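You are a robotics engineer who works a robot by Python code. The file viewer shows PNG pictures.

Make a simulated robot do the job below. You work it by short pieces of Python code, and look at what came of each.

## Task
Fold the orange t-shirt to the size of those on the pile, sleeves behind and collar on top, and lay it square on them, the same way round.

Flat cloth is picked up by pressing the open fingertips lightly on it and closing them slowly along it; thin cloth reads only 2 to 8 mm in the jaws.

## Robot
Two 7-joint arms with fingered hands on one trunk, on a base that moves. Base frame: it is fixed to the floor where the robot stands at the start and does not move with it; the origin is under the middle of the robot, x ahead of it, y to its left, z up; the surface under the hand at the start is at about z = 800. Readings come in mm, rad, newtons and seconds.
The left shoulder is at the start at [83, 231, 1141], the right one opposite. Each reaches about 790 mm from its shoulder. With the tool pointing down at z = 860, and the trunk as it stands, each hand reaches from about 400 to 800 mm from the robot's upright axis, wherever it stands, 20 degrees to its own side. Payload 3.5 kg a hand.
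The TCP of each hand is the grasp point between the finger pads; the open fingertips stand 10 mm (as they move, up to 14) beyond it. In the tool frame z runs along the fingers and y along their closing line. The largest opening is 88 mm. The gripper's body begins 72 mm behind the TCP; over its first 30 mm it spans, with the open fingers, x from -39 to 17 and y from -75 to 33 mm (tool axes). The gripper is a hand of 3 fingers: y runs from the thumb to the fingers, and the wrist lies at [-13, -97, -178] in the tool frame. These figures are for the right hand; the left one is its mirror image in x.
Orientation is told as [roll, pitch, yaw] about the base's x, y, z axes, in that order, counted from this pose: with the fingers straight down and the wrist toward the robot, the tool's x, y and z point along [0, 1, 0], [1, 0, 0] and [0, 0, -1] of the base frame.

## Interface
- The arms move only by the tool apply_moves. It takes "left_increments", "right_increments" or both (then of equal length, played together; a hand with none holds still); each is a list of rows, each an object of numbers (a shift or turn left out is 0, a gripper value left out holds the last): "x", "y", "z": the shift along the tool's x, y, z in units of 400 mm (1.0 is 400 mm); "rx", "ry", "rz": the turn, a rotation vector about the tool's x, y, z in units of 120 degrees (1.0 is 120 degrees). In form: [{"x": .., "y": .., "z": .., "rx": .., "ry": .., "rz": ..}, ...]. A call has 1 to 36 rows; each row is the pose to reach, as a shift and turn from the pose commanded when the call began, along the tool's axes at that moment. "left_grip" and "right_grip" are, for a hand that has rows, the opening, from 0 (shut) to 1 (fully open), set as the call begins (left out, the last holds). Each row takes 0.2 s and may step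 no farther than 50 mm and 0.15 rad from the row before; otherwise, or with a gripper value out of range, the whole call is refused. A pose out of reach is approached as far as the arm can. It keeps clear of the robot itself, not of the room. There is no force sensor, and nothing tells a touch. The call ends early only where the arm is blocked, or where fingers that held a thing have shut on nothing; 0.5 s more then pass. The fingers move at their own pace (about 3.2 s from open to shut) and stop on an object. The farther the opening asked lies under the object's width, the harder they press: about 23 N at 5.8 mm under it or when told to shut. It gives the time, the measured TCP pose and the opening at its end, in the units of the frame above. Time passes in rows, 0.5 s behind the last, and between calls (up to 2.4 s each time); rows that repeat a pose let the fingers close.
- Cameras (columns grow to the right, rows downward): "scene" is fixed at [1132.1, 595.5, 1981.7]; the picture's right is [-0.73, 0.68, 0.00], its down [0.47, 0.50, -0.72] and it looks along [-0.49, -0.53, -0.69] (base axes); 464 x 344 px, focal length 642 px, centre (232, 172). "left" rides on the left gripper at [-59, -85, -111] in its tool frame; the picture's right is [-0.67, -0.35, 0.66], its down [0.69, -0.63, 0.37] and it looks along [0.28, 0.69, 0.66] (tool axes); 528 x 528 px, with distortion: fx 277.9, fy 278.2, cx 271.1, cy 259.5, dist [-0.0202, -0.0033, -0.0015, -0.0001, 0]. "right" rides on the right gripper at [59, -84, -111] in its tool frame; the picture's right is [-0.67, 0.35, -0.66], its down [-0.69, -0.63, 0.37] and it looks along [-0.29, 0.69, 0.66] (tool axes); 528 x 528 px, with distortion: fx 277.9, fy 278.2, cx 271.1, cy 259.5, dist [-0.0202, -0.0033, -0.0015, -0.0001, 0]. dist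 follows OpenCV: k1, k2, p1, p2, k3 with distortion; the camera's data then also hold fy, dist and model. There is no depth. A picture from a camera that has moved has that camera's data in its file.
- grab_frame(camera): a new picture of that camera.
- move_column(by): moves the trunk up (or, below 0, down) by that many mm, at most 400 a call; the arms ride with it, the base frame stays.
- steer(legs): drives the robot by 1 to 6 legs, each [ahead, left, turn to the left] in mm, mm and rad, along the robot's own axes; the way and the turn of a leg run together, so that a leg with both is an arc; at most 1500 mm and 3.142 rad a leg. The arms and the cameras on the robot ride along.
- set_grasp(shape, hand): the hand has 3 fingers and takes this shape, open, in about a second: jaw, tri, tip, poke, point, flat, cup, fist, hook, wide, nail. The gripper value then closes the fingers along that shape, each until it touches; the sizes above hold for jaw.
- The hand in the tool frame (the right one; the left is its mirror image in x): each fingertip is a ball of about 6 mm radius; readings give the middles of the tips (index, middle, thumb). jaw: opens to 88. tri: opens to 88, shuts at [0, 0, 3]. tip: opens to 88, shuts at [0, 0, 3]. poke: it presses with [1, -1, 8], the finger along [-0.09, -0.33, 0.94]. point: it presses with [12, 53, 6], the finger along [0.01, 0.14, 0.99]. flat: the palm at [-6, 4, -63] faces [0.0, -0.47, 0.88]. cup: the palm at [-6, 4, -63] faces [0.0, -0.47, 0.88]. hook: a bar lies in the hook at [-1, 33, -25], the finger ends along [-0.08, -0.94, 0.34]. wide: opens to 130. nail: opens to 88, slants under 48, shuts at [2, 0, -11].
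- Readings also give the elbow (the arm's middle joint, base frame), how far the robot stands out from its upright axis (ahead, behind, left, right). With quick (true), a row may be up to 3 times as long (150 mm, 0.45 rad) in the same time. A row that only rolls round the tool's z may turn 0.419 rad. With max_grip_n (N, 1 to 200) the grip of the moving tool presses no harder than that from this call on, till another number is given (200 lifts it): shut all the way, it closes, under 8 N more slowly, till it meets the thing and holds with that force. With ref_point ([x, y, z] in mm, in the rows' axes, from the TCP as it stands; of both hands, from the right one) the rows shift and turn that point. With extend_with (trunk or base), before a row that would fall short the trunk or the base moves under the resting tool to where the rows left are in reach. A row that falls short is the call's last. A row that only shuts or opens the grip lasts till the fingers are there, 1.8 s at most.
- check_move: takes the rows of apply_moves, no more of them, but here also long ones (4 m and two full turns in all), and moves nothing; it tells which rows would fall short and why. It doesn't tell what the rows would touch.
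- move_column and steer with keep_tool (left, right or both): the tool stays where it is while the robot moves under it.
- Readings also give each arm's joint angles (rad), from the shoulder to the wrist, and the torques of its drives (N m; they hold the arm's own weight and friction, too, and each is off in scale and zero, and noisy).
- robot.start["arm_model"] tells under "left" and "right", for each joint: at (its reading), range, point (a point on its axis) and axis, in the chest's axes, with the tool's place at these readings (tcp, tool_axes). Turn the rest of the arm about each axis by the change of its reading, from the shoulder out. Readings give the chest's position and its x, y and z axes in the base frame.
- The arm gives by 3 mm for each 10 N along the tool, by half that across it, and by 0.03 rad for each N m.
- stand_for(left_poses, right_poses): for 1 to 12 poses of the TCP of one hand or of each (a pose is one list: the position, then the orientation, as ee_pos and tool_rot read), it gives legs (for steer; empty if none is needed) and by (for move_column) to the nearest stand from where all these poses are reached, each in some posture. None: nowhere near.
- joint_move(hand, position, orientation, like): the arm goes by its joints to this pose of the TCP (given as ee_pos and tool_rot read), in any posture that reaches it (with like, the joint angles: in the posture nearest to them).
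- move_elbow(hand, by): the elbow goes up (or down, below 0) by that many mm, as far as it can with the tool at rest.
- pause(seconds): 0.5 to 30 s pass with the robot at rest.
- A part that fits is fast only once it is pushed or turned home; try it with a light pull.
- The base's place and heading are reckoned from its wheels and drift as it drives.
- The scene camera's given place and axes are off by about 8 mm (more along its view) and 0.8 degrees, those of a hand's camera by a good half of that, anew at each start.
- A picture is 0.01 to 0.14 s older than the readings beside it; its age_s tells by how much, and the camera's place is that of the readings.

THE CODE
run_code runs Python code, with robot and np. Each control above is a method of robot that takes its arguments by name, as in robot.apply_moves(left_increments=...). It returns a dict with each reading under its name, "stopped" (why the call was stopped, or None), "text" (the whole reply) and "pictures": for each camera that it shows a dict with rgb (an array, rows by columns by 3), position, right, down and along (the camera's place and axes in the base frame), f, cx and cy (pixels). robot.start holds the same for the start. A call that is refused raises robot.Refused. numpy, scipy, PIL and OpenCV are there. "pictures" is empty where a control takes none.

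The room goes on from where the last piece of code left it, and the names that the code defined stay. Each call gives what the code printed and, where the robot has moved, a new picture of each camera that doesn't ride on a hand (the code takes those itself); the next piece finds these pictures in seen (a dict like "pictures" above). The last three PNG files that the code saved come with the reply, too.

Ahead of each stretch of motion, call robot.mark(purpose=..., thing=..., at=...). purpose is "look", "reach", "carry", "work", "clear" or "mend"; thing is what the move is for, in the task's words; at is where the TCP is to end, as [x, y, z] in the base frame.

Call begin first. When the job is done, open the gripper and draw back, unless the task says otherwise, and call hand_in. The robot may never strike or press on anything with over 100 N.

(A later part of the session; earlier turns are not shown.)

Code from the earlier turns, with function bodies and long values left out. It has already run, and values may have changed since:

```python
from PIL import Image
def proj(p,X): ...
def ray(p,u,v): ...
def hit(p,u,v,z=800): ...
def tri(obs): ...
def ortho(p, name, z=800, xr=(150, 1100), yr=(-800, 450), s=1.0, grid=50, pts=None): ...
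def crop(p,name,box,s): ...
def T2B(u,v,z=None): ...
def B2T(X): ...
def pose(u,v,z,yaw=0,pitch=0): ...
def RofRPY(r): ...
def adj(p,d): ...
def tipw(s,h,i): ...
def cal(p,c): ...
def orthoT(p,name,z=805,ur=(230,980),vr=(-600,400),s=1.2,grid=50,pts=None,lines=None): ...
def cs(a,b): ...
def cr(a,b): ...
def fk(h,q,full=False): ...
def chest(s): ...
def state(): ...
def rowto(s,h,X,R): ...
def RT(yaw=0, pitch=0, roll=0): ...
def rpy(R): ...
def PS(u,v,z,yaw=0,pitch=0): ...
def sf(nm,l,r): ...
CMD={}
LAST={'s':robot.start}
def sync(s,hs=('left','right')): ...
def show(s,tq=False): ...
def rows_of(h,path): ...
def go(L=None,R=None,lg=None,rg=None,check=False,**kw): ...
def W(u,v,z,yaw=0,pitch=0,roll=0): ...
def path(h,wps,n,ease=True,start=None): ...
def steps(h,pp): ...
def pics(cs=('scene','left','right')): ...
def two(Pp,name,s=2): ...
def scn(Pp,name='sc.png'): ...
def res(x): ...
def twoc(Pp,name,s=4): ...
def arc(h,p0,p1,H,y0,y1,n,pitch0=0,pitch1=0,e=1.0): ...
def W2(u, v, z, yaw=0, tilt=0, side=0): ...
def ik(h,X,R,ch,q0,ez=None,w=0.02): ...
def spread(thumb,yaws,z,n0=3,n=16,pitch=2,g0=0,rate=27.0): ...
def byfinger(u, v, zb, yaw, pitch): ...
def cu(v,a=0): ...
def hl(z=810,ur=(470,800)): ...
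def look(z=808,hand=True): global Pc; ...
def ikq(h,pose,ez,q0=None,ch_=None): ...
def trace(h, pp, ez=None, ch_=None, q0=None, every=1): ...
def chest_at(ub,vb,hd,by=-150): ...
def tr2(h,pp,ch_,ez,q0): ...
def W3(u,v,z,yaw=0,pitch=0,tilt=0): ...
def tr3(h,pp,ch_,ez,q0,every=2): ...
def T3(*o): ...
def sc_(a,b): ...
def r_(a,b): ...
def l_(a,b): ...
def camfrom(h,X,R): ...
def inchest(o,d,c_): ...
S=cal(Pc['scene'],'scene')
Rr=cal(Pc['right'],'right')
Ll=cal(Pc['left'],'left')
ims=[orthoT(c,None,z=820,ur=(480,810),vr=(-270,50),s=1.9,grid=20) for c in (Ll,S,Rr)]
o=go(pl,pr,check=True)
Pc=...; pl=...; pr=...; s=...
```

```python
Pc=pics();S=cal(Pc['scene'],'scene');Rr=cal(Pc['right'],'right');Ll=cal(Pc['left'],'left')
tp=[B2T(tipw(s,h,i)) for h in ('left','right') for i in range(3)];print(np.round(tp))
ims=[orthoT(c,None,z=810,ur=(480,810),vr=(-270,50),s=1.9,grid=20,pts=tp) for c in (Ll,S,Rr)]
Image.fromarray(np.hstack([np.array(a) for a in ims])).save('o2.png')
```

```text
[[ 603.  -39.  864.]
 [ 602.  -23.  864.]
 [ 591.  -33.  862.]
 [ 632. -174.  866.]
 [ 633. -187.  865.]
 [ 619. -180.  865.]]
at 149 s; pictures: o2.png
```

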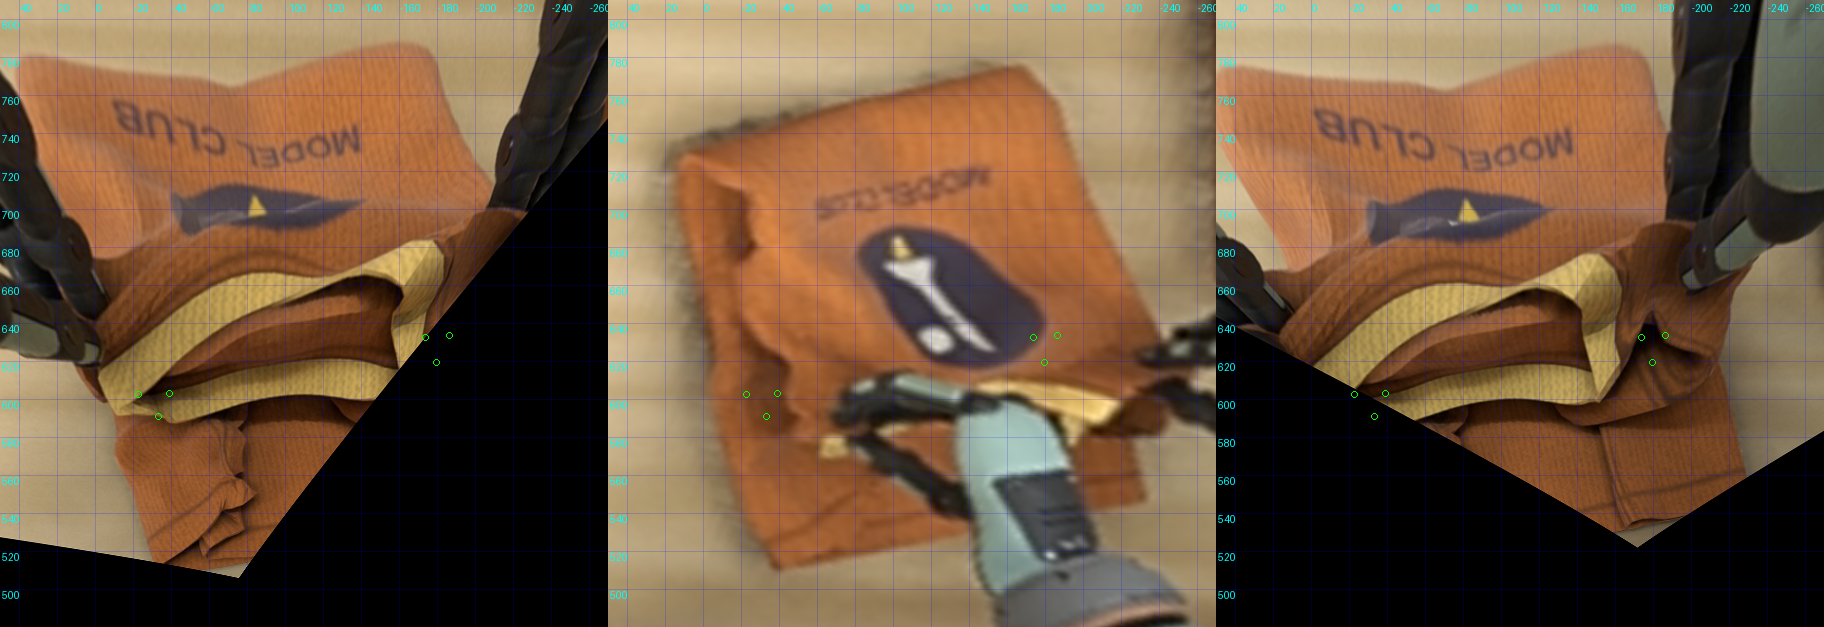

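```python
def atfinger(u,v,z,yaw,pitch,g):
    # TCP pose whose fingertip pair stands where it would with the TCP at height z, upright, finger centre at (u,v)
    R=RT(yaw,pitch); f=R@np.array([0,g/2+5,3.0])
    return (T2B(u,v,z-3)-f,R)
robot.mark(purpose='mend',thing='folded orange t-shirt, grip again with the hem included',at=list(T2B(556,-44,812)))
pl=path('left',[W(588,-37,845,10,2),W(585,-38,822,10,-3)],6);pr=path('right',[W(616,-183,845,14,2),W(613,-184,822,13,-3)],6)
s=go(pl,pr)
G=48
pl=[];pr=[]
for k in range(1,10):
    g=min(G,max(0,27*(0.2*k+0.2)));p=-np.interp(k,[0,3,9],[3,18,18])
    pl.append(atfinger(585,-38,820,10,p,g));pr.append(atfinger(613,-184,820,13,p,g))
pl+=path('left',[atfinger(585,-38,812.5,10,2,G)],4,start=pl[-1],ease=False);pr+=path('right',[atfinger(613,-184,812.5,13,2,G)],4,start=pr[-1],ease=False)
print(steps('left',pl),steps('right',pr));ch=chest(s);trace('left',pl,every=4);trace('right',pr,every=4)
o=go(pl,pr,check=True)
if 'every row' in o['text']:
    s=go(pl,pr,lg=G/88,rg=G/88);show(s,True);Pc=pics();two(Pc,'h2.png',1.6);crop(Pc['scene'],'c1.png',(70,140,230,275),7)
```

```text
(np.float64(9.9), 0.087) (np.float64(9.9), 0.087)
left max err 0 least margin 0.33 joint 7 row 12 elbow v 215.0 240.0 z 1096.0 end q [ 2.52  0.44 -1.69  1.85  1.93 -1.75  2.67]
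right max err 0 least margin 0.13 joint 4 row 12 elbow v -463.0 -434.0 z 1016.0 end q [ 1.81  1.73 -1.26  2.38  1.54 -1.21  1.38]
check: every row is in reach
t 153.7 stopped None
left T [554.8 -42.1 815.8] rpy [-0.3 -2.5  9.9] err [-1.5  0.9  4.3] gap 46.8 elbow [ 469.  214. 1113.] q [2.578, 0.443, -1.737, 1.866, 1.927, -1.677, 2.655]
   tq [5.54, 2.53, 1.43, -0.21, 1.4, 0.45, -0.16] tips [[-5.1, 30.0, 4.0], [9.1, 29.0, 2.5], [0.1, -30.1, 1.7]]
right T [ 583.5 -189.3  815. ] rpy [ 0.  -2.7 13.2] err [-1.1  1.3  3.5] gap 47.2 elbow [ 323. -462. 1020.] q [1.84, 1.735, -1.279, 2.391, 1.532, -1.211, 1.388]
   tq [4.22, 2.92, 1.84, -1.03, 0.44, -0.19, -0.08] tips [[5.0, 30.1, 3.0], [-8.9, 29.0, 3.2], [0.3, -31.6, 1.9]]
base [55.6 44. ] 0.1 chest [157.  44. 946.] 24.8 out [580.0, 260.0, 300.0, 580.0] [-48.0, 407.0]
at 154 s; pictures: scene, h2.png, c1.png
```

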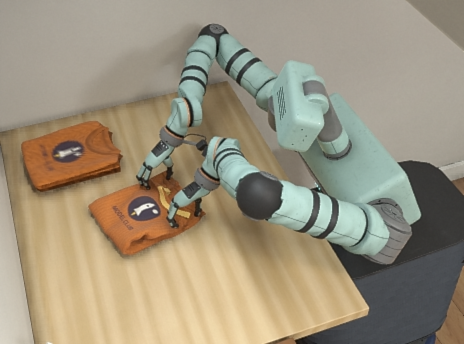

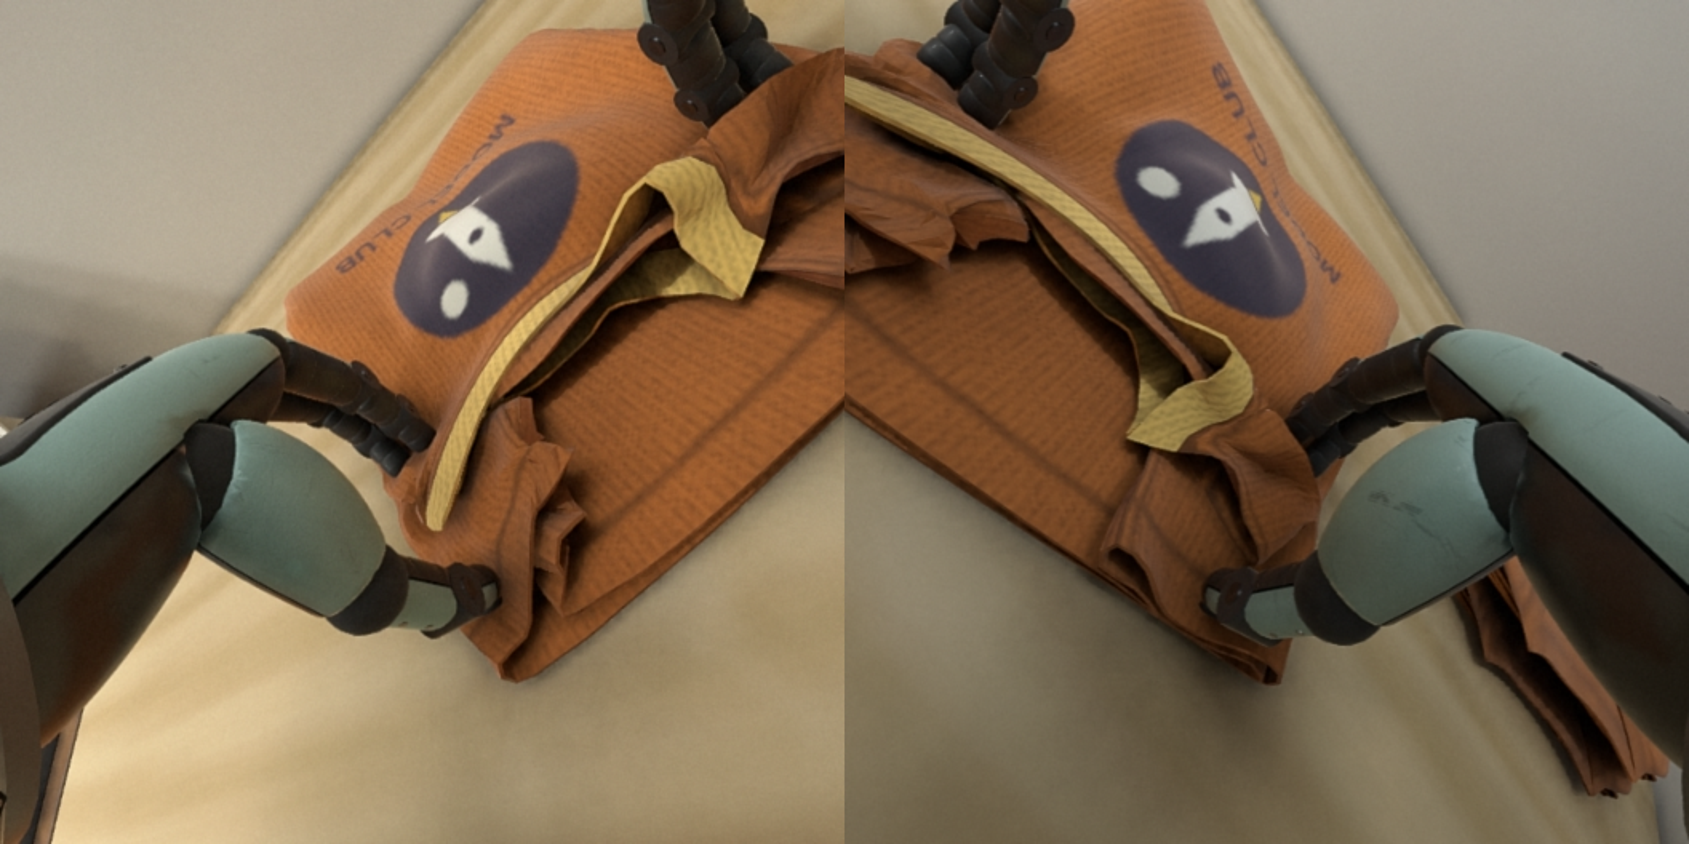

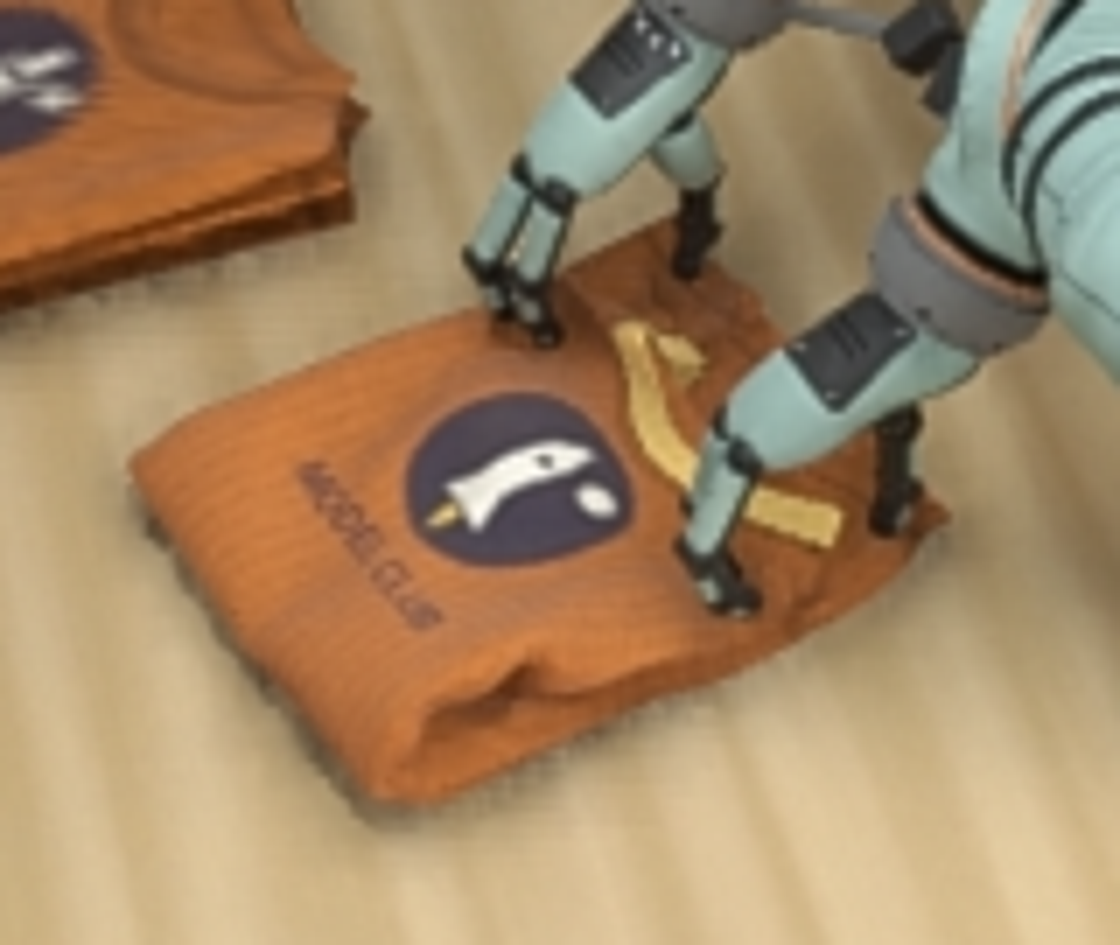

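```python
look(820)
print(CMD)
```

```text
{'left': (array([ 496.64494776, -254.41680847,  811.48608708]), array([[ 2.19846204e-01,  9.74940275e-01,  3.40456646e-02],
       [ 9.75534544e-01, -2.19712280e-01, -7.67252188e-03],
       [ 1.73472348e-17,  3.48994967e-02, -9.99390827e-01]])), 'right': (array([ 465.83794823, -401.40655635,  811.48608708]), array([[ 1.68489380e-01,  9.85103005e-01,  3.44005550e-02],
       [ 9.85703469e-01, -1.68386740e-01, -5.88019455e-03],
       [-3.12250226e-17,  3.48994967e-02, -9.99390827e-01]]))}
at 154 s; pictures: o1.png, h2.png
```

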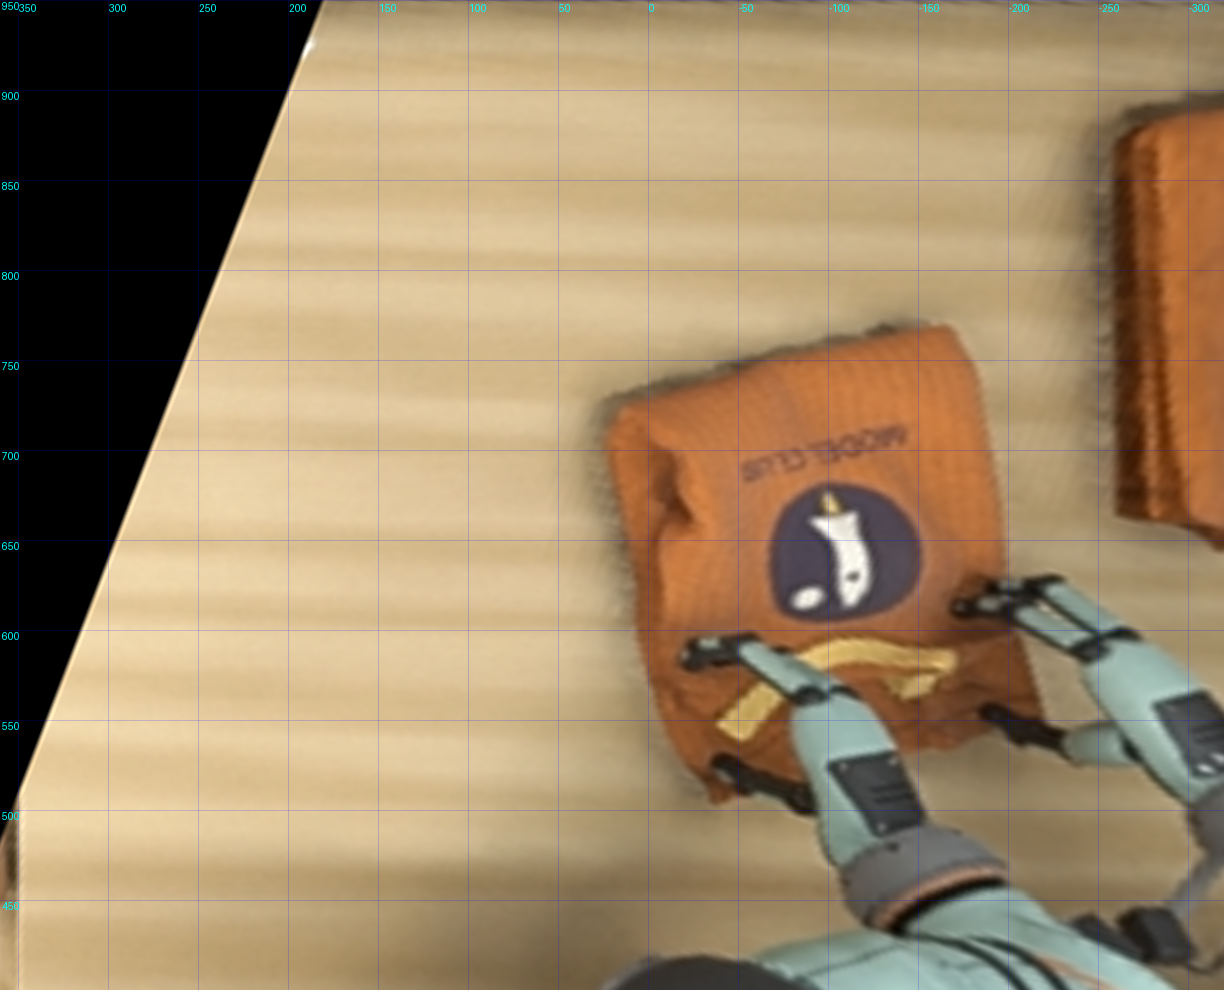

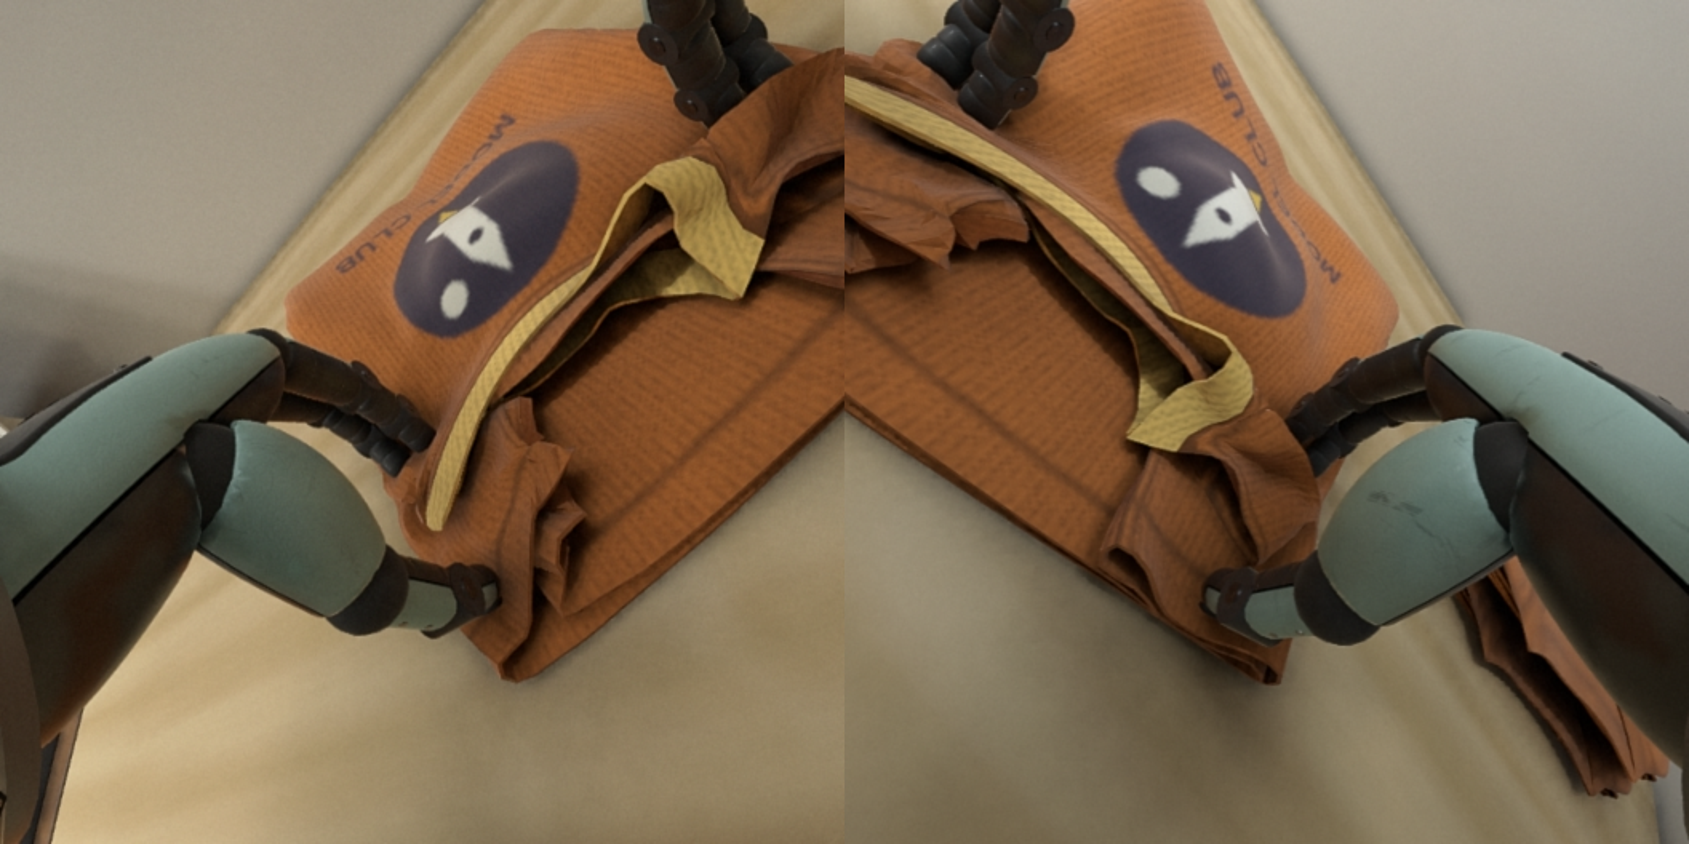

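```python
s=LAST['s'];ch=chest(s)
Lp=path('left',[W(578.5,-38,812,10,0)],9,ease=False);Rp=path('right',[W(606.5,-184,812,13,0)],9,ease=False)
Lp+= [Lp[-1]]*2; Rp+=[Rp[-1]]*2
print(B2T(CMD['left'][0]),B2T(CMD['right'][0]))
trace('left',Lp,ch_=ch);trace('right',Rp,ch_=ch)
go(Lp,Rp,check=True)
robot.mark(purpose='reach',thing='folded orange t-shirt (hem and shoulders)',at=list(map(float,Lp[-1][0])))
s=go(Lp,Rp,lg=0,rg=0,max_grip_n=25)
show(s)
look(820)
```

```text
[556.35486491 -43.05091018 811.48608708] [ 584.65846628 -190.54315862  811.48608708]
left max err 0 least margin 0.38 joint 1 row 0 elbow v 210.0 217.0 z 1113.0 end q [ 2.58  0.45 -1.8   1.78  1.92 -1.55  2.51]
right max err 0 least margin 0.15 joint 4 row 0 elbow v -460.0 -451.0 z 1020.0 end q [ 1.92  1.64 -1.37  2.27  1.58 -1.22  1.34]
check: every row is in reach
t 156.4 stopped None
left T [577.2 -37.7 815.9] rpy [-0.1 -0.5 10. ] err [-1.3  0.3  3.9] gap 7.2 elbow [ 478.  227. 1100.] q [2.531, 0.48, -1.716, 1.805, 1.925, -1.677, 2.555]
right T [ 606.1 -183.   816.2] rpy [-0.2 -0.5 13.1] err [-0.4  1.   4.2] gap 5.0 elbow [ 349. -453. 1014.] q [1.871, 1.649, -1.276, 2.286, 1.609, -1.272, 1.356]
base [55.6 44. ] 0.1 chest [159.  44. 944.] 25.0 out [590.0, 260.0, 290.0, 570.0] [-48.0, 407.0]
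at 158 s; pictures: scene, o1.png, h2.png
```

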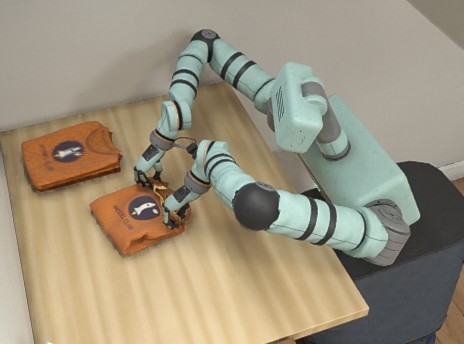

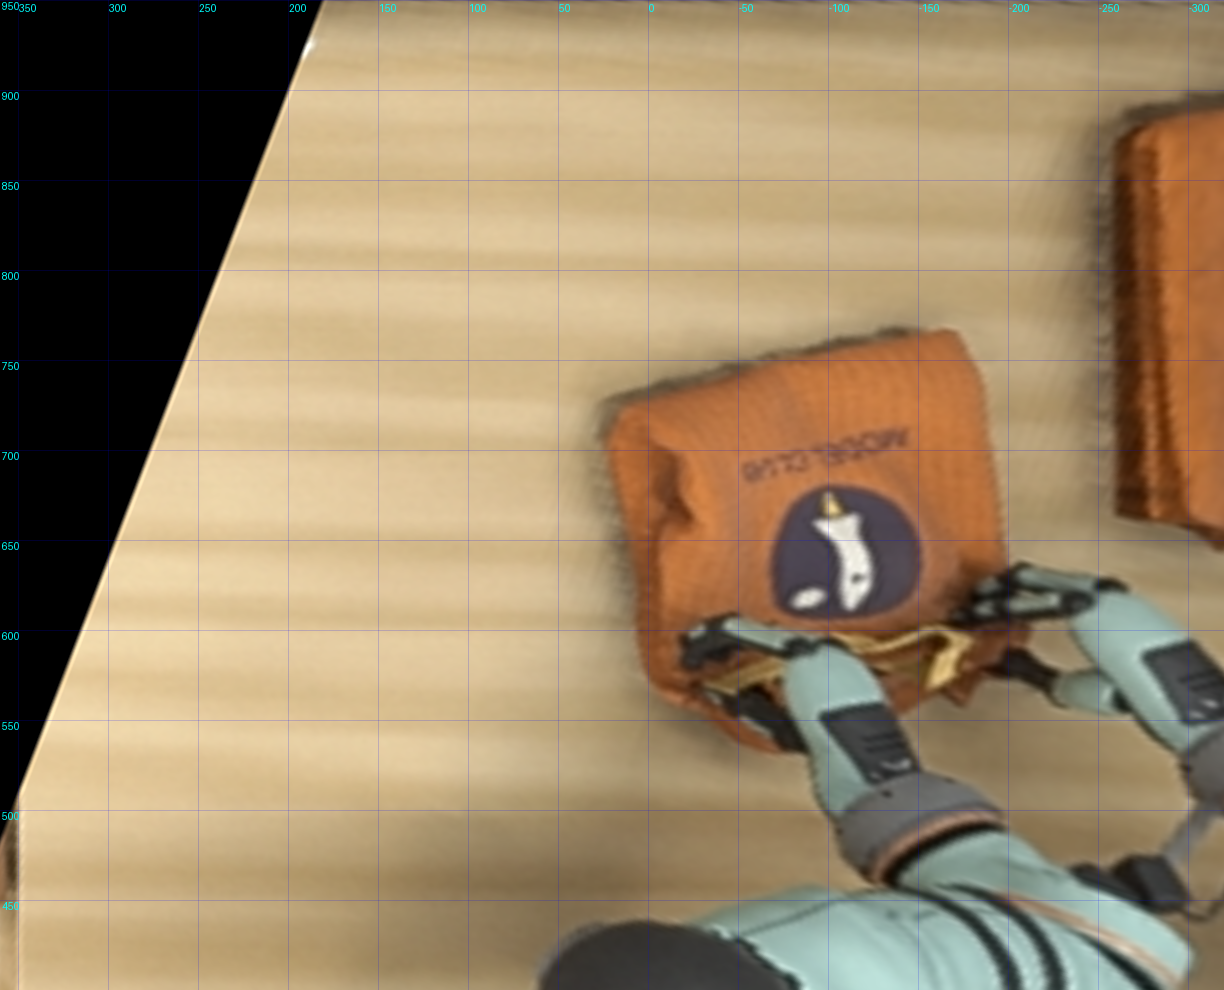

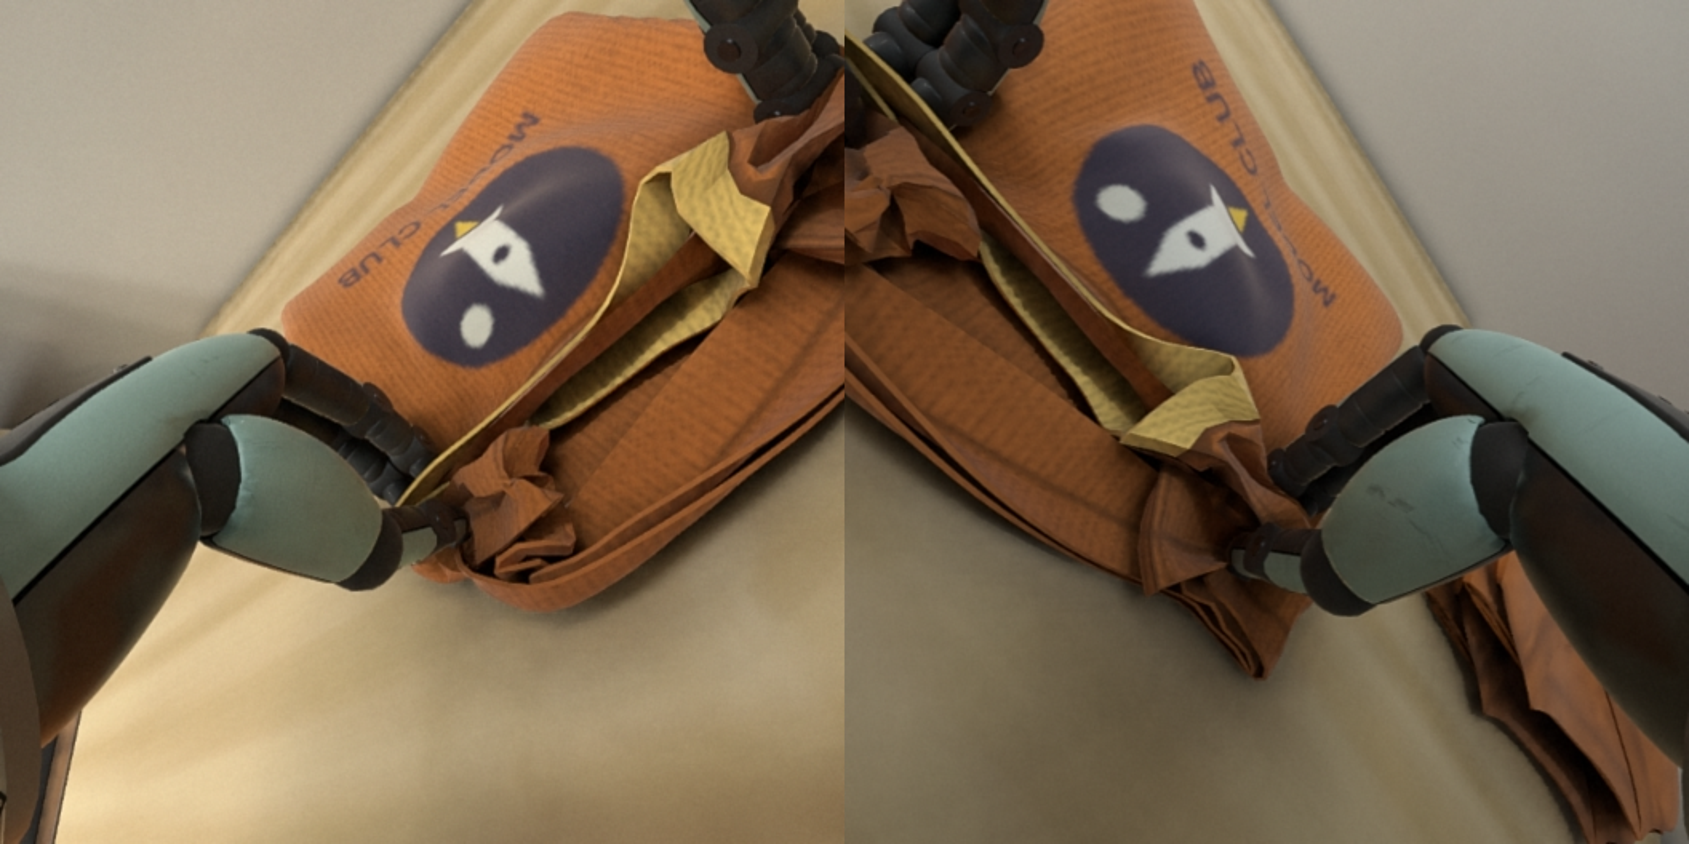

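```python
ch=chest(s)
Lp=path('left',[W(584,-38,835,8,0),W(597,-37,875,6,0)],5);Rp=path('right',[W(611,-183,835,11,0),W(622,-183,875,9,0)],5)
trace('left',Lp,ch_=ch);trace('right',Rp,ch_=ch)
go(Lp,Rp,check=True)
robot.mark(purpose='carry',thing='folded orange t-shirt',at=list(map(float,Lp[-1][0])))
s=go(Lp,Rp)
show(s)
look(840)
```

```text
left max err 0 least margin 0.44 joint 1 row 0 elbow v 228.0 248.0 z 1100.0 end q [ 2.5   0.55 -1.57  1.71  1.99 -1.78  2.36]
right max err 0 least margin 0.25 joint 4 row 0 elbow v -452.0 -444.0 z 1014.0 end q [ 1.85  1.58 -1.06  2.16  1.83 -1.52  1.39]
check: every row is in reach
t 163.1 stopped None
left T [596.2 -36.  874.8] rpy [-0.1 -0.2  5.9] err [-0.8  1.  -0.2] gap 6.5 elbow [ 471.  248. 1118.] q [2.574, 0.562, -1.635, 1.735, 2.002, -1.703, 2.347]
right T [ 622.  -182.2  876. ] rpy [0.1 0.1 9.1] err [-0.   0.8  1. ] gap 0.0 elbow [ 357. -442. 1033.] q [2.054, 1.613, -1.272, 2.176, 1.834, -1.452, 1.388]
base [55.6 44. ] 0.1 chest [161.  43. 943.] 25.2 out [600.0, 260.0, 290.0, 560.0] [-48.0, 407.0]
at 165 s; pictures: scene, o1.png, h2.png
```

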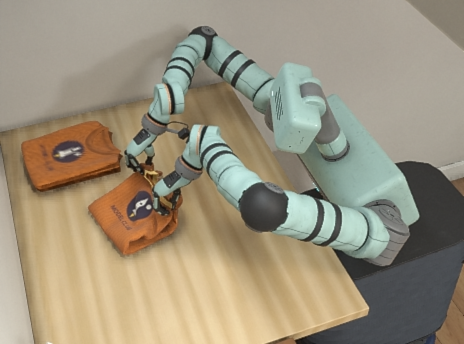

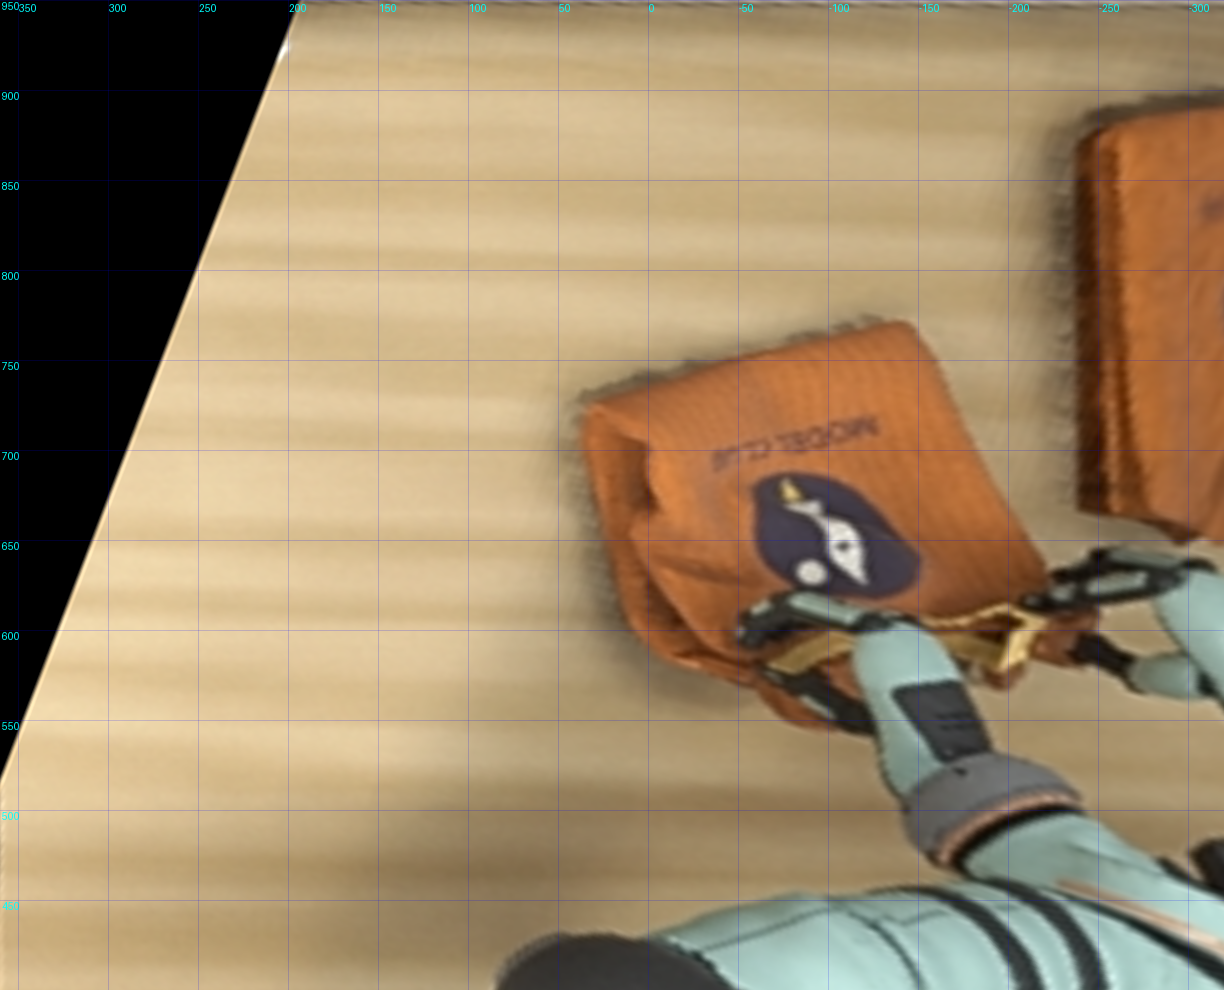

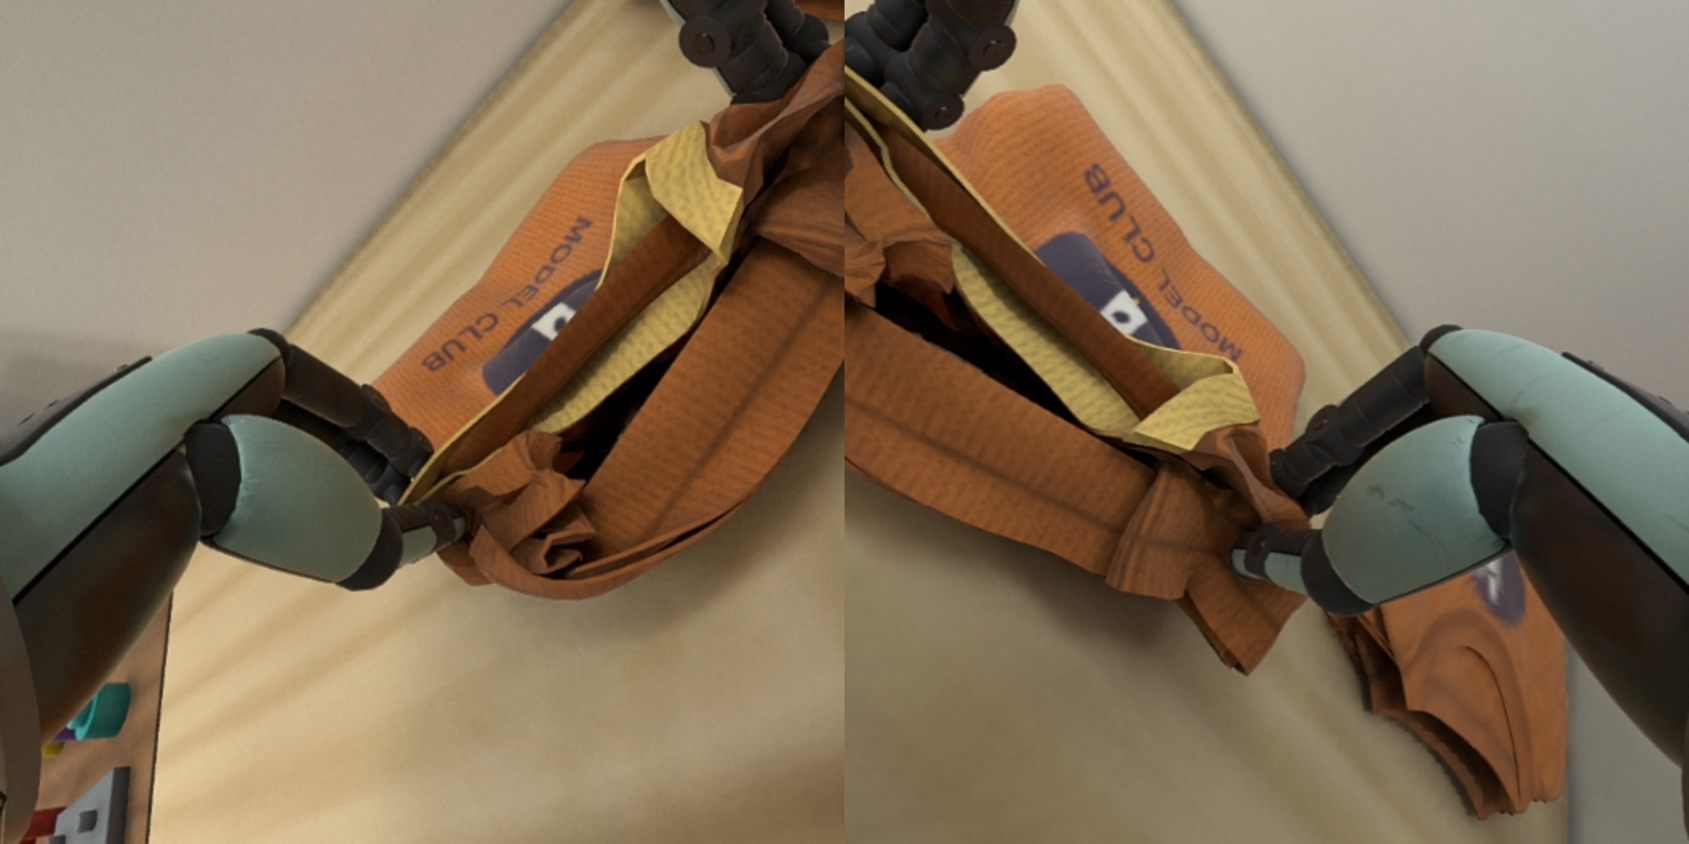

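```python
ch=chest(s)
Lp=path('left',[W(640,-50,945,0,5),W(700,-85,1010,-10,15),W(715,-120,1050,-16,22)],12)
Rp=path('right',[W(657,-196,945,5,5),W(708,-232,1010,0,15),W(720,-267,1050,-3,22)],12)
print(steps('left',Lp),steps('right',Rp))
ql=trace('left',Lp,ch_=ch);qr=trace('right',Rp,ch_=ch)
for ezl,ezr in [(1118,1033),(1170,1100),(1220,1150)]:
    print('ez',ezl,ezr)
    for h,p,q,ez in (('left',Lp[-1],ql,ezl),('right',Rp[-1],qr,ezr)):
        qq=q
        for f in np.linspace(0,1,4):
            c=chest_at(55.6,44-29*f,-18*f)
            qq,o=tr2(h,[p],c,ez,qq);print(h,round(f,2),o,qq.round(2))
```

```text
(np.float64(25.4), 0.063) (np.float64(24.1), 0.05)
left max err 0 least margin 0.36 joint 1 row 11 elbow v 195.0 248.0 z 1118.0 end q [ 2.61  0.39 -1.45  1.07  1.66 -1.39  1.5 ]
right max err 0 least margin 0.36 joint 4 row 0 elbow v -442.0 -427.0 z 1033.0 end q [ 2.    1.54 -0.88  1.75  1.68 -1.59  1.24]
ez 1118 1033
left 0.0 [(0.0, 0.37, 1, [459, 194, 1118])] [ 2.6   0.38 -1.46  1.05  1.65 -1.38  1.49]
left 0.33 [(0.0, 0.43, 1, [491, 205, 1118])] [ 2.54  0.6  -1.42  1.28  1.62 -1.51  1.61]
left 0.67 [(0.0, 0.46, 1, [516, 211, 1118])] [ 2.51  0.8  -1.42  1.48  1.63 -1.6   1.7 ]
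left 1.0 [(0.0, 0.46, 1, [533, 214, 1118])] [ 2.51  1.01 -1.44  1.65  1.66 -1.66  1.77]
right 0.0 [(0.0, 0.78, 4, [374, -432, 1033])] [ 1.97  1.53 -0.86  1.74  1.67 -1.58  1.23]
right 0.33 [(0.0, 0.86, 4, [378, -436, 1033])] [ 2.03  1.31 -0.89  1.66  1.62 -1.61  1.25]
right 0.67 [(0.0, 0.88, 1, [377, -435, 1033])] [ 2.08  1.09 -0.9   1.55  1.56 -1.61  1.25]
right 1.0 [(0.0, 0.84, 1, [372, -429, 1033])] [ 2.13  0.88 -0.9   1.43  1.5  -1.59  1.21]
ez 1170 1100
left 0.0 [(0.0, 0.08, 1, [406, 172, 1170])] [ 2.88  0.33 -2.03  1.04  2.05 -0.98  1.38]
left 0.33 [(0.0, 0.17, 1, [448, 196, 1170])] [ 2.79  0.58 -1.85  1.28  1.81 -1.17  1.57]
left 0.67 [(0.0, 0.19, 1, [475, 207, 1170])] [ 2.77  0.79 -1.83  1.48  1.75 -1.29  1.67]
left 1.0 [(0.0, 0.17, 1, [493, 212, 1170])] [ 2.8   0.98 -1.87  1.64  1.73 -1.36  1.73]
right 0.0 [(0.0, 0.22, 1, [333, -424, 1100])] [ 2.74  1.59 -1.86  1.75  1.7  -1.22  1.19]
right 0.33 [(0.0, 0.44, 1, [338, -432, 1100])] [ 2.52  1.4  -1.59  1.67  1.68 -1.25  1.23]
right 0.67 [(0.0, 0.52, 1, [339, -434, 1100])] [ 2.45  1.2  -1.48  1.56  1.66 -1.26  1.24]
right 1.0 [(0.0, 0.54, 1, [336, -430, 1100])] [ 2.43  1.   -1.42  1.44  1.64 -1.25  1.21]
ez 1220 1150
left 0.0 [(15.9, 0.03, 1, [396, 187, 1185])] [ 2.94  0.38 -2.07  1.17  2.02 -0.91  1.43]
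left 0.33 [(6.2, 0.03, 1, [418, 188, 1195])] [ 2.94  0.54 -2.09  1.32  1.93 -0.98  1.52]
left 0.67 [(1.3, 0.03, 1, [442, 193, 1199])] [ 2.94  0.73 -2.09  1.48  1.84 -1.08  1.62]
left 1.0 [(4.9, 0.03, 1, [468, 198, 1194])] [ 2.94  0.91 -2.08  1.62  1.78 -1.2   1.7 ]
right 0.0 [(15.4, 0.03, 1, [334, -405, 1129])] [ 2.94  1.49 -2.13  1.68  1.75 -1.13  1.17]
right 0.33 [(0.0, 0.05, 1, [313, -410, 1150])] [ 2.91  1.34 -2.15  1.66  1.74 -0.98  1.19]
right 0.67 [(0.0, 0.2, 1, [314, -412, 1150])] [ 2.76  1.17 -1.96  1.56  1.75 -0.98  1.2 ]
right 1.0 [(0.0, 0.27, 1, [311, -407, 1150])] [ 2.7   0.98 -1.86  1.43  1.77 -0.97  1.17]
at 165 s; pictures: none, as the robot has not moved
```

```python
def seq(wps,n,start):
    return path('left',wps,n,ease=False,start=start)
for stand in [(55.6,15,-18),(58,0,-18),(60,10,-15),(55,5,-20)]:
    c=chest_at(*stand)
    clr=252-stand[0]-134*np.cos(np.radians(stand[2]))-135*abs(np.sin(np.radians(stand[2])))
    print('stand',stand,'clear',round(clr))
    Ls=[Lp[-1],W(800,-215,1055,-20,38),W(869,-284,1040,-22,47),W(869,-284,1010,-22,45),W(820,-286,960,-20,35),W(760,-289,900,-15,20),W(720,-291,868,-10,5)]
    Rs=[Rp[-1],W(806,-362,1055,-6,38),W(877,-431,1040,-8,47),W(877,-431,1010,-8,45),W(827,-433,960,-8,35),W(765,-437,900,-6,20),W(724,-439,868,-5,5)]
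    for h,pp,q0,ez in (('left',Ls,[2.51,1.01,-1.44,1.65,1.66,-1.66,1.77],1118),('right',Rs,[2.3,0.9,-1.2,1.43,1.6,-1.4,1.2],1080)):
        q=q0
        for p in pp:
            q,o=tr2(h,[p],c,ez,q);print('  ',h,B2T(p[0]).round(),o,q.round(2))
```

```text
stand (55.6, 15, -18) clear 27
   left [ 715. -120. 1050.] [(0.0, 0.46, 1, [533, 214, 1118])] [ 2.51  1.01 -1.44  1.65  1.66 -1.66  1.77]
   left [ 800. -215. 1055.] [(0.0, 0.42, 1, [529, 129, 1118])] [ 2.55  0.72 -1.74  1.25  1.25 -1.14  1.69]
   left [ 869. -284. 1040.] [(15.7, 0.03, 3, [484, 22, 1108])] [ 2.66  0.3  -2.54  0.79  1.37 -0.51  1.86]
   left [ 869. -284. 1010.] [(18.2, 0.03, 3, [487, 23, 1105])] [ 2.65  0.3  -2.54  0.85  1.31 -0.52  1.94]
   left [ 820. -286.  960.] [(7.2, 0.03, 3, [472, 11, 1112])] [ 2.69  0.25 -2.54  0.96  1.61 -0.61  1.82]
   left [ 760. -289.  900.] [(5.9, 0.03, 3, [453, -7, 1113])] [ 2.73  0.17 -2.54  1.01  2.08 -0.75  1.64]
   left [ 720. -291.  868.] [(13.4, 0.03, 3, [446, -17, 1108])] [ 2.73  0.13 -2.54  0.96  2.52 -0.92  1.46]
   right [ 720. -267. 1050.] [(0.0, 0.64, 1, [347, -433, 1080])] [ 2.33  0.98 -1.26  1.43  1.6  -1.35  1.22]
   right [ 806. -362. 1055.] [(0.0, 0.6, 1, [348, -431, 1080])] [ 2.36  0.97 -1.58  1.15  1.32 -0.73  1.06]
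   right [ 877. -431. 1040.] [(5.7, 0.03, 5, [394, -357, 1078])] [ 2.46  0.65 -2.49  0.61  2.83 -0.06 -0.11]
   right [ 877. -431. 1010.] [(7.3, 0.03, 3, [394, -359, 1076])] [ 2.46  0.65 -2.54  0.68  2.83 -0.02 -0.1 ]
   right [ 827. -433.  960.] [(0.0, 0.41, 3, [360, -416, 1080])] [ 2.42  0.9  -2.15  1.    1.45 -0.28  1.04]
   right [ 765. -437.  900.] [(0.0, 0.47, 3, [329, -451, 1080])] [ 2.41  1.05 -2.09  1.22  1.78 -0.49  0.75]
   right [ 724. -439.  868.] [(0.0, 0.47, 3, [327, -453, 1080])] [ 2.41  1.06 -2.09  1.21  2.15 -0.76  0.54]
stand (58, 0, -18) clear 25
   left [ 715. -120. 1050.] [(0.0, 0.45, 1, [534, 214, 1118])] [ 2.51  1.06 -1.44  1.7   1.67 -1.66  1.77]
   left [ 800. -215. 1055.] [(0.0, 0.43, 1, [534, 131, 1118])] [ 2.54  0.78 -1.71  1.32  1.23 -1.16  1.71]
   left [ 869. -284. 1040.] [(7.6, 0.03, 3, [488, 13, 1113])] [ 2.67  0.32 -2.54  0.82  1.33 -0.51  1.89]
   left [ 869. -284. 1010.] [(10.5, 0.03, 3, [491, 15, 1110])] [ 2.66  0.33 -2.54  0.89  1.27 -0.52  1.98]
   left [ 820. -286.  960.] [(0.2, 0.03, 3, [476, 3, 1118])] [ 2.7   0.28 -2.54  1.    1.56 -0.61  1.86]
   left [ 760. -289.  900.] [(0.0, 0.11, 3, [466, -8, 1118])] [ 2.72  0.24 -2.45  1.07  1.96 -0.8   1.71]
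   left [ 720. -291.  868.] [(5.7, 0.03, 3, [450, -26, 1114])] [ 2.74  0.16 -2.54  1.    2.51 -0.91  1.47]
   right [ 720. -267. 1050.] [(0.0, 0.64, 1, [354, -442, 1080])] [ 2.33  0.95 -1.24  1.45  1.59 -1.39  1.27]
   right [ 806. -362. 1055.] [(0.0, 0.61, 1, [352, -444, 1080])] [ 2.36  0.97 -1.56  1.18  1.28 -0.77  1.12]
   right [ 877. -431. 1040.] [(0.0, 0.04, 3, [399, -365, 1080])] [ 2.48  0.62 -2.53  0.62  2.77 -0.06 -0.01]
   right [ 877. -431. 1010.] [(2.2, 0.03, 3, [398, -369, 1079])] [ 2.47  0.63 -2.54  0.7   1.56 -0.02  1.18]
   right [ 827. -433.  960.] [(0.0, 0.47, 3, [360, -434, 1080])] [ 2.42  0.91 -2.09  1.06  1.31 -0.34  1.18]
   right [ 765. -437.  900.] [(0.0, 0.51, 3, [331, -467, 1080])] [ 2.41  1.06 -2.05  1.27  1.67 -0.53  0.87]
   right [ 724. -439.  868.] [(0.0, 0.51, 3, [329, -469, 1080])] [ 2.41  1.07 -2.05  1.26  2.06 -0.78  0.63]
stand (60, 10, -15) clear 28
   left [ 715. -120. 1050.] [(0.0, 0.46, 1, [529, 213, 1118])] [ 2.51  0.94 -1.42  1.61  1.66 -1.65  1.75]
   left [ 800. -215. 1055.] [(0.0, 0.41, 1, [522, 126, 1118])] [ 2.56  0.65 -1.73  1.2   1.26 -1.1   1.67]
   left [ 869. -284. 1040.] [(21.3, 0.03, 3, [478, 24, 1105])] [ 2.67  0.24 -2.54  0.76  1.41 -0.49  1.85]
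   left [ 869. -284. 1010.] [(23.5, 0.03, 3, [480, 25, 1102])] [ 2.66  0.24 -2.54  0.82  1.34 -0.5   1.93]
   left [ 820. -286.  960.] [(11.8, 0.03, 3, [465, 13, 1109])] [ 2.7   0.19 -2.54  0.93  1.65 -0.58  1.79]
   left [ 760. -289.  900.] [(10.2, 0.03, 3, [445, -5, 1110])] [ 2.74  0.11 -2.54  0.98  2.13 -0.73  1.61]
   left [ 720. -291.  868.] [(18.0, 0.03, 3, [439, -14, 1106])] [ 2.75  0.07 -2.54  0.94  2.57 -0.91  1.43]
   right [ 720. -267. 1050.] [(0.0, 0.64, 1, [355, -444, 1080])] [ 2.32  1.07 -1.26  1.52  1.61 -1.39  1.27]
   right [ 806. -362. 1055.] [(0.0, 0.61, 1, [353, -446, 1080])] [ 2.36  1.09 -1.57  1.27  1.27 -0.78  1.13]
   right [ 877. -431. 1040.] [(0.0, 0.4, 3, [395, -391, 1080])] [ 2.43  0.84 -2.17  0.77  1.34 -0.16  1.1 ]
   right [ 877. -431. 1010.] [(0.0, 0.26, 3, [397, -387, 1080])] [ 2.44  0.82 -2.31  0.81  1.09 -0.12  1.44]
   right [ 827. -433.  960.] [(0.0, 0.49, 3, [360, -438, 1080])] [ 2.41  1.04 -2.07  1.14  1.24 -0.36  1.2 ]
   right [ 765. -437.  900.] [(0.0, 0.5, 3, [331, -466, 1080])] [ 2.42  1.18 -2.07  1.33  1.64 -0.53  0.87]
   right [ 724. -439.  868.] [(0.0, 0.49, 3, [328, -468, 1080])] [ 2.42  1.19 -2.07  1.32  2.03 -0.78  0.63]
stand (55, 5, -20) clear 25
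   left [ 715. -120. 1050.] [(0.0, 0.45, 1, [536, 214, 1118])] [ 2.52  1.1  -1.46  1.71  1.68 -1.67  1.78]
   left [ 800. -215. 1055.] [(0.0, 0.43, 1, [538, 132, 1118])] [ 2.54  0.82 -1.72  1.34  1.23 -1.18  1.72]
   left [ 869. -284. 1040.] [(5.2, 0.03, 3, [492, 13, 1114])] [ 2.66  0.36 -2.54  0.84  1.31 -0.53  1.9 ]
   left [ 869. -284. 1010.] [(8.2, 0.03, 3, [495, 15, 1112])] [ 2.65  0.37 -2.54  0.9   1.25 -0.54  1.99]
   left [ 820. -286.  960.] [(0.0, 0.12, 3, [488, 13, 1118])] [ 2.67  0.37 -2.44  1.04  1.47 -0.68  1.88]
   left [ 760. -289.  900.] [(0.0, 0.18, 3, [478, 0, 1118])] [ 2.68  0.32 -2.38  1.1   1.86 -0.86  1.76]
   left [ 720. -291.  868.] [(3.7, 0.03, 3, [454, -27, 1115])] [ 2.73  0.19 -2.54  1.02  2.48 -0.92  1.49]
   right [ 720. -267. 1050.] [(0.0, 0.63, 1, [347, -433, 1080])] [ 2.33  0.89 -1.24  1.38  1.59 -1.35  1.22]
   right [ 806. -362. 1055.] [(0.0, 0.6, 1, [348, -431, 1080])] [ 2.37  0.89 -1.57  1.1   1.32 -0.73  1.06]
   right [ 877. -431. 1040.] [(10.1, 0.03, 5, [390, -358, 1076])] [ 2.47  0.57 -2.54  0.59  2.83 -0.06 -0.05]
   right [ 877. -431. 1010.] [(11.5, 0.03, 3, [389, -363, 1074])] [ 2.46  0.58 -2.54  0.66  2.3  -0.02  0.46]
   right [ 827. -433.  960.] [(0.0, 0.38, 3, [360, -415, 1080])] [ 2.43  0.81 -2.18  0.95  1.52 -0.27  1.02]
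   right [ 765. -437.  900.] [(0.0, 0.48, 3, [330, -453, 1080])] [ 2.41  0.97 -2.08  1.19  1.79 -0.49  0.77]
   right [ 724. -439.  868.] [(0.0, 0.48, 3, [328, -456, 1080])] [ 2.41  0.98 -2.08  1.17  2.16 -0.76  0.55]
at 165 s; pictures: none, as the robot has not moved
```

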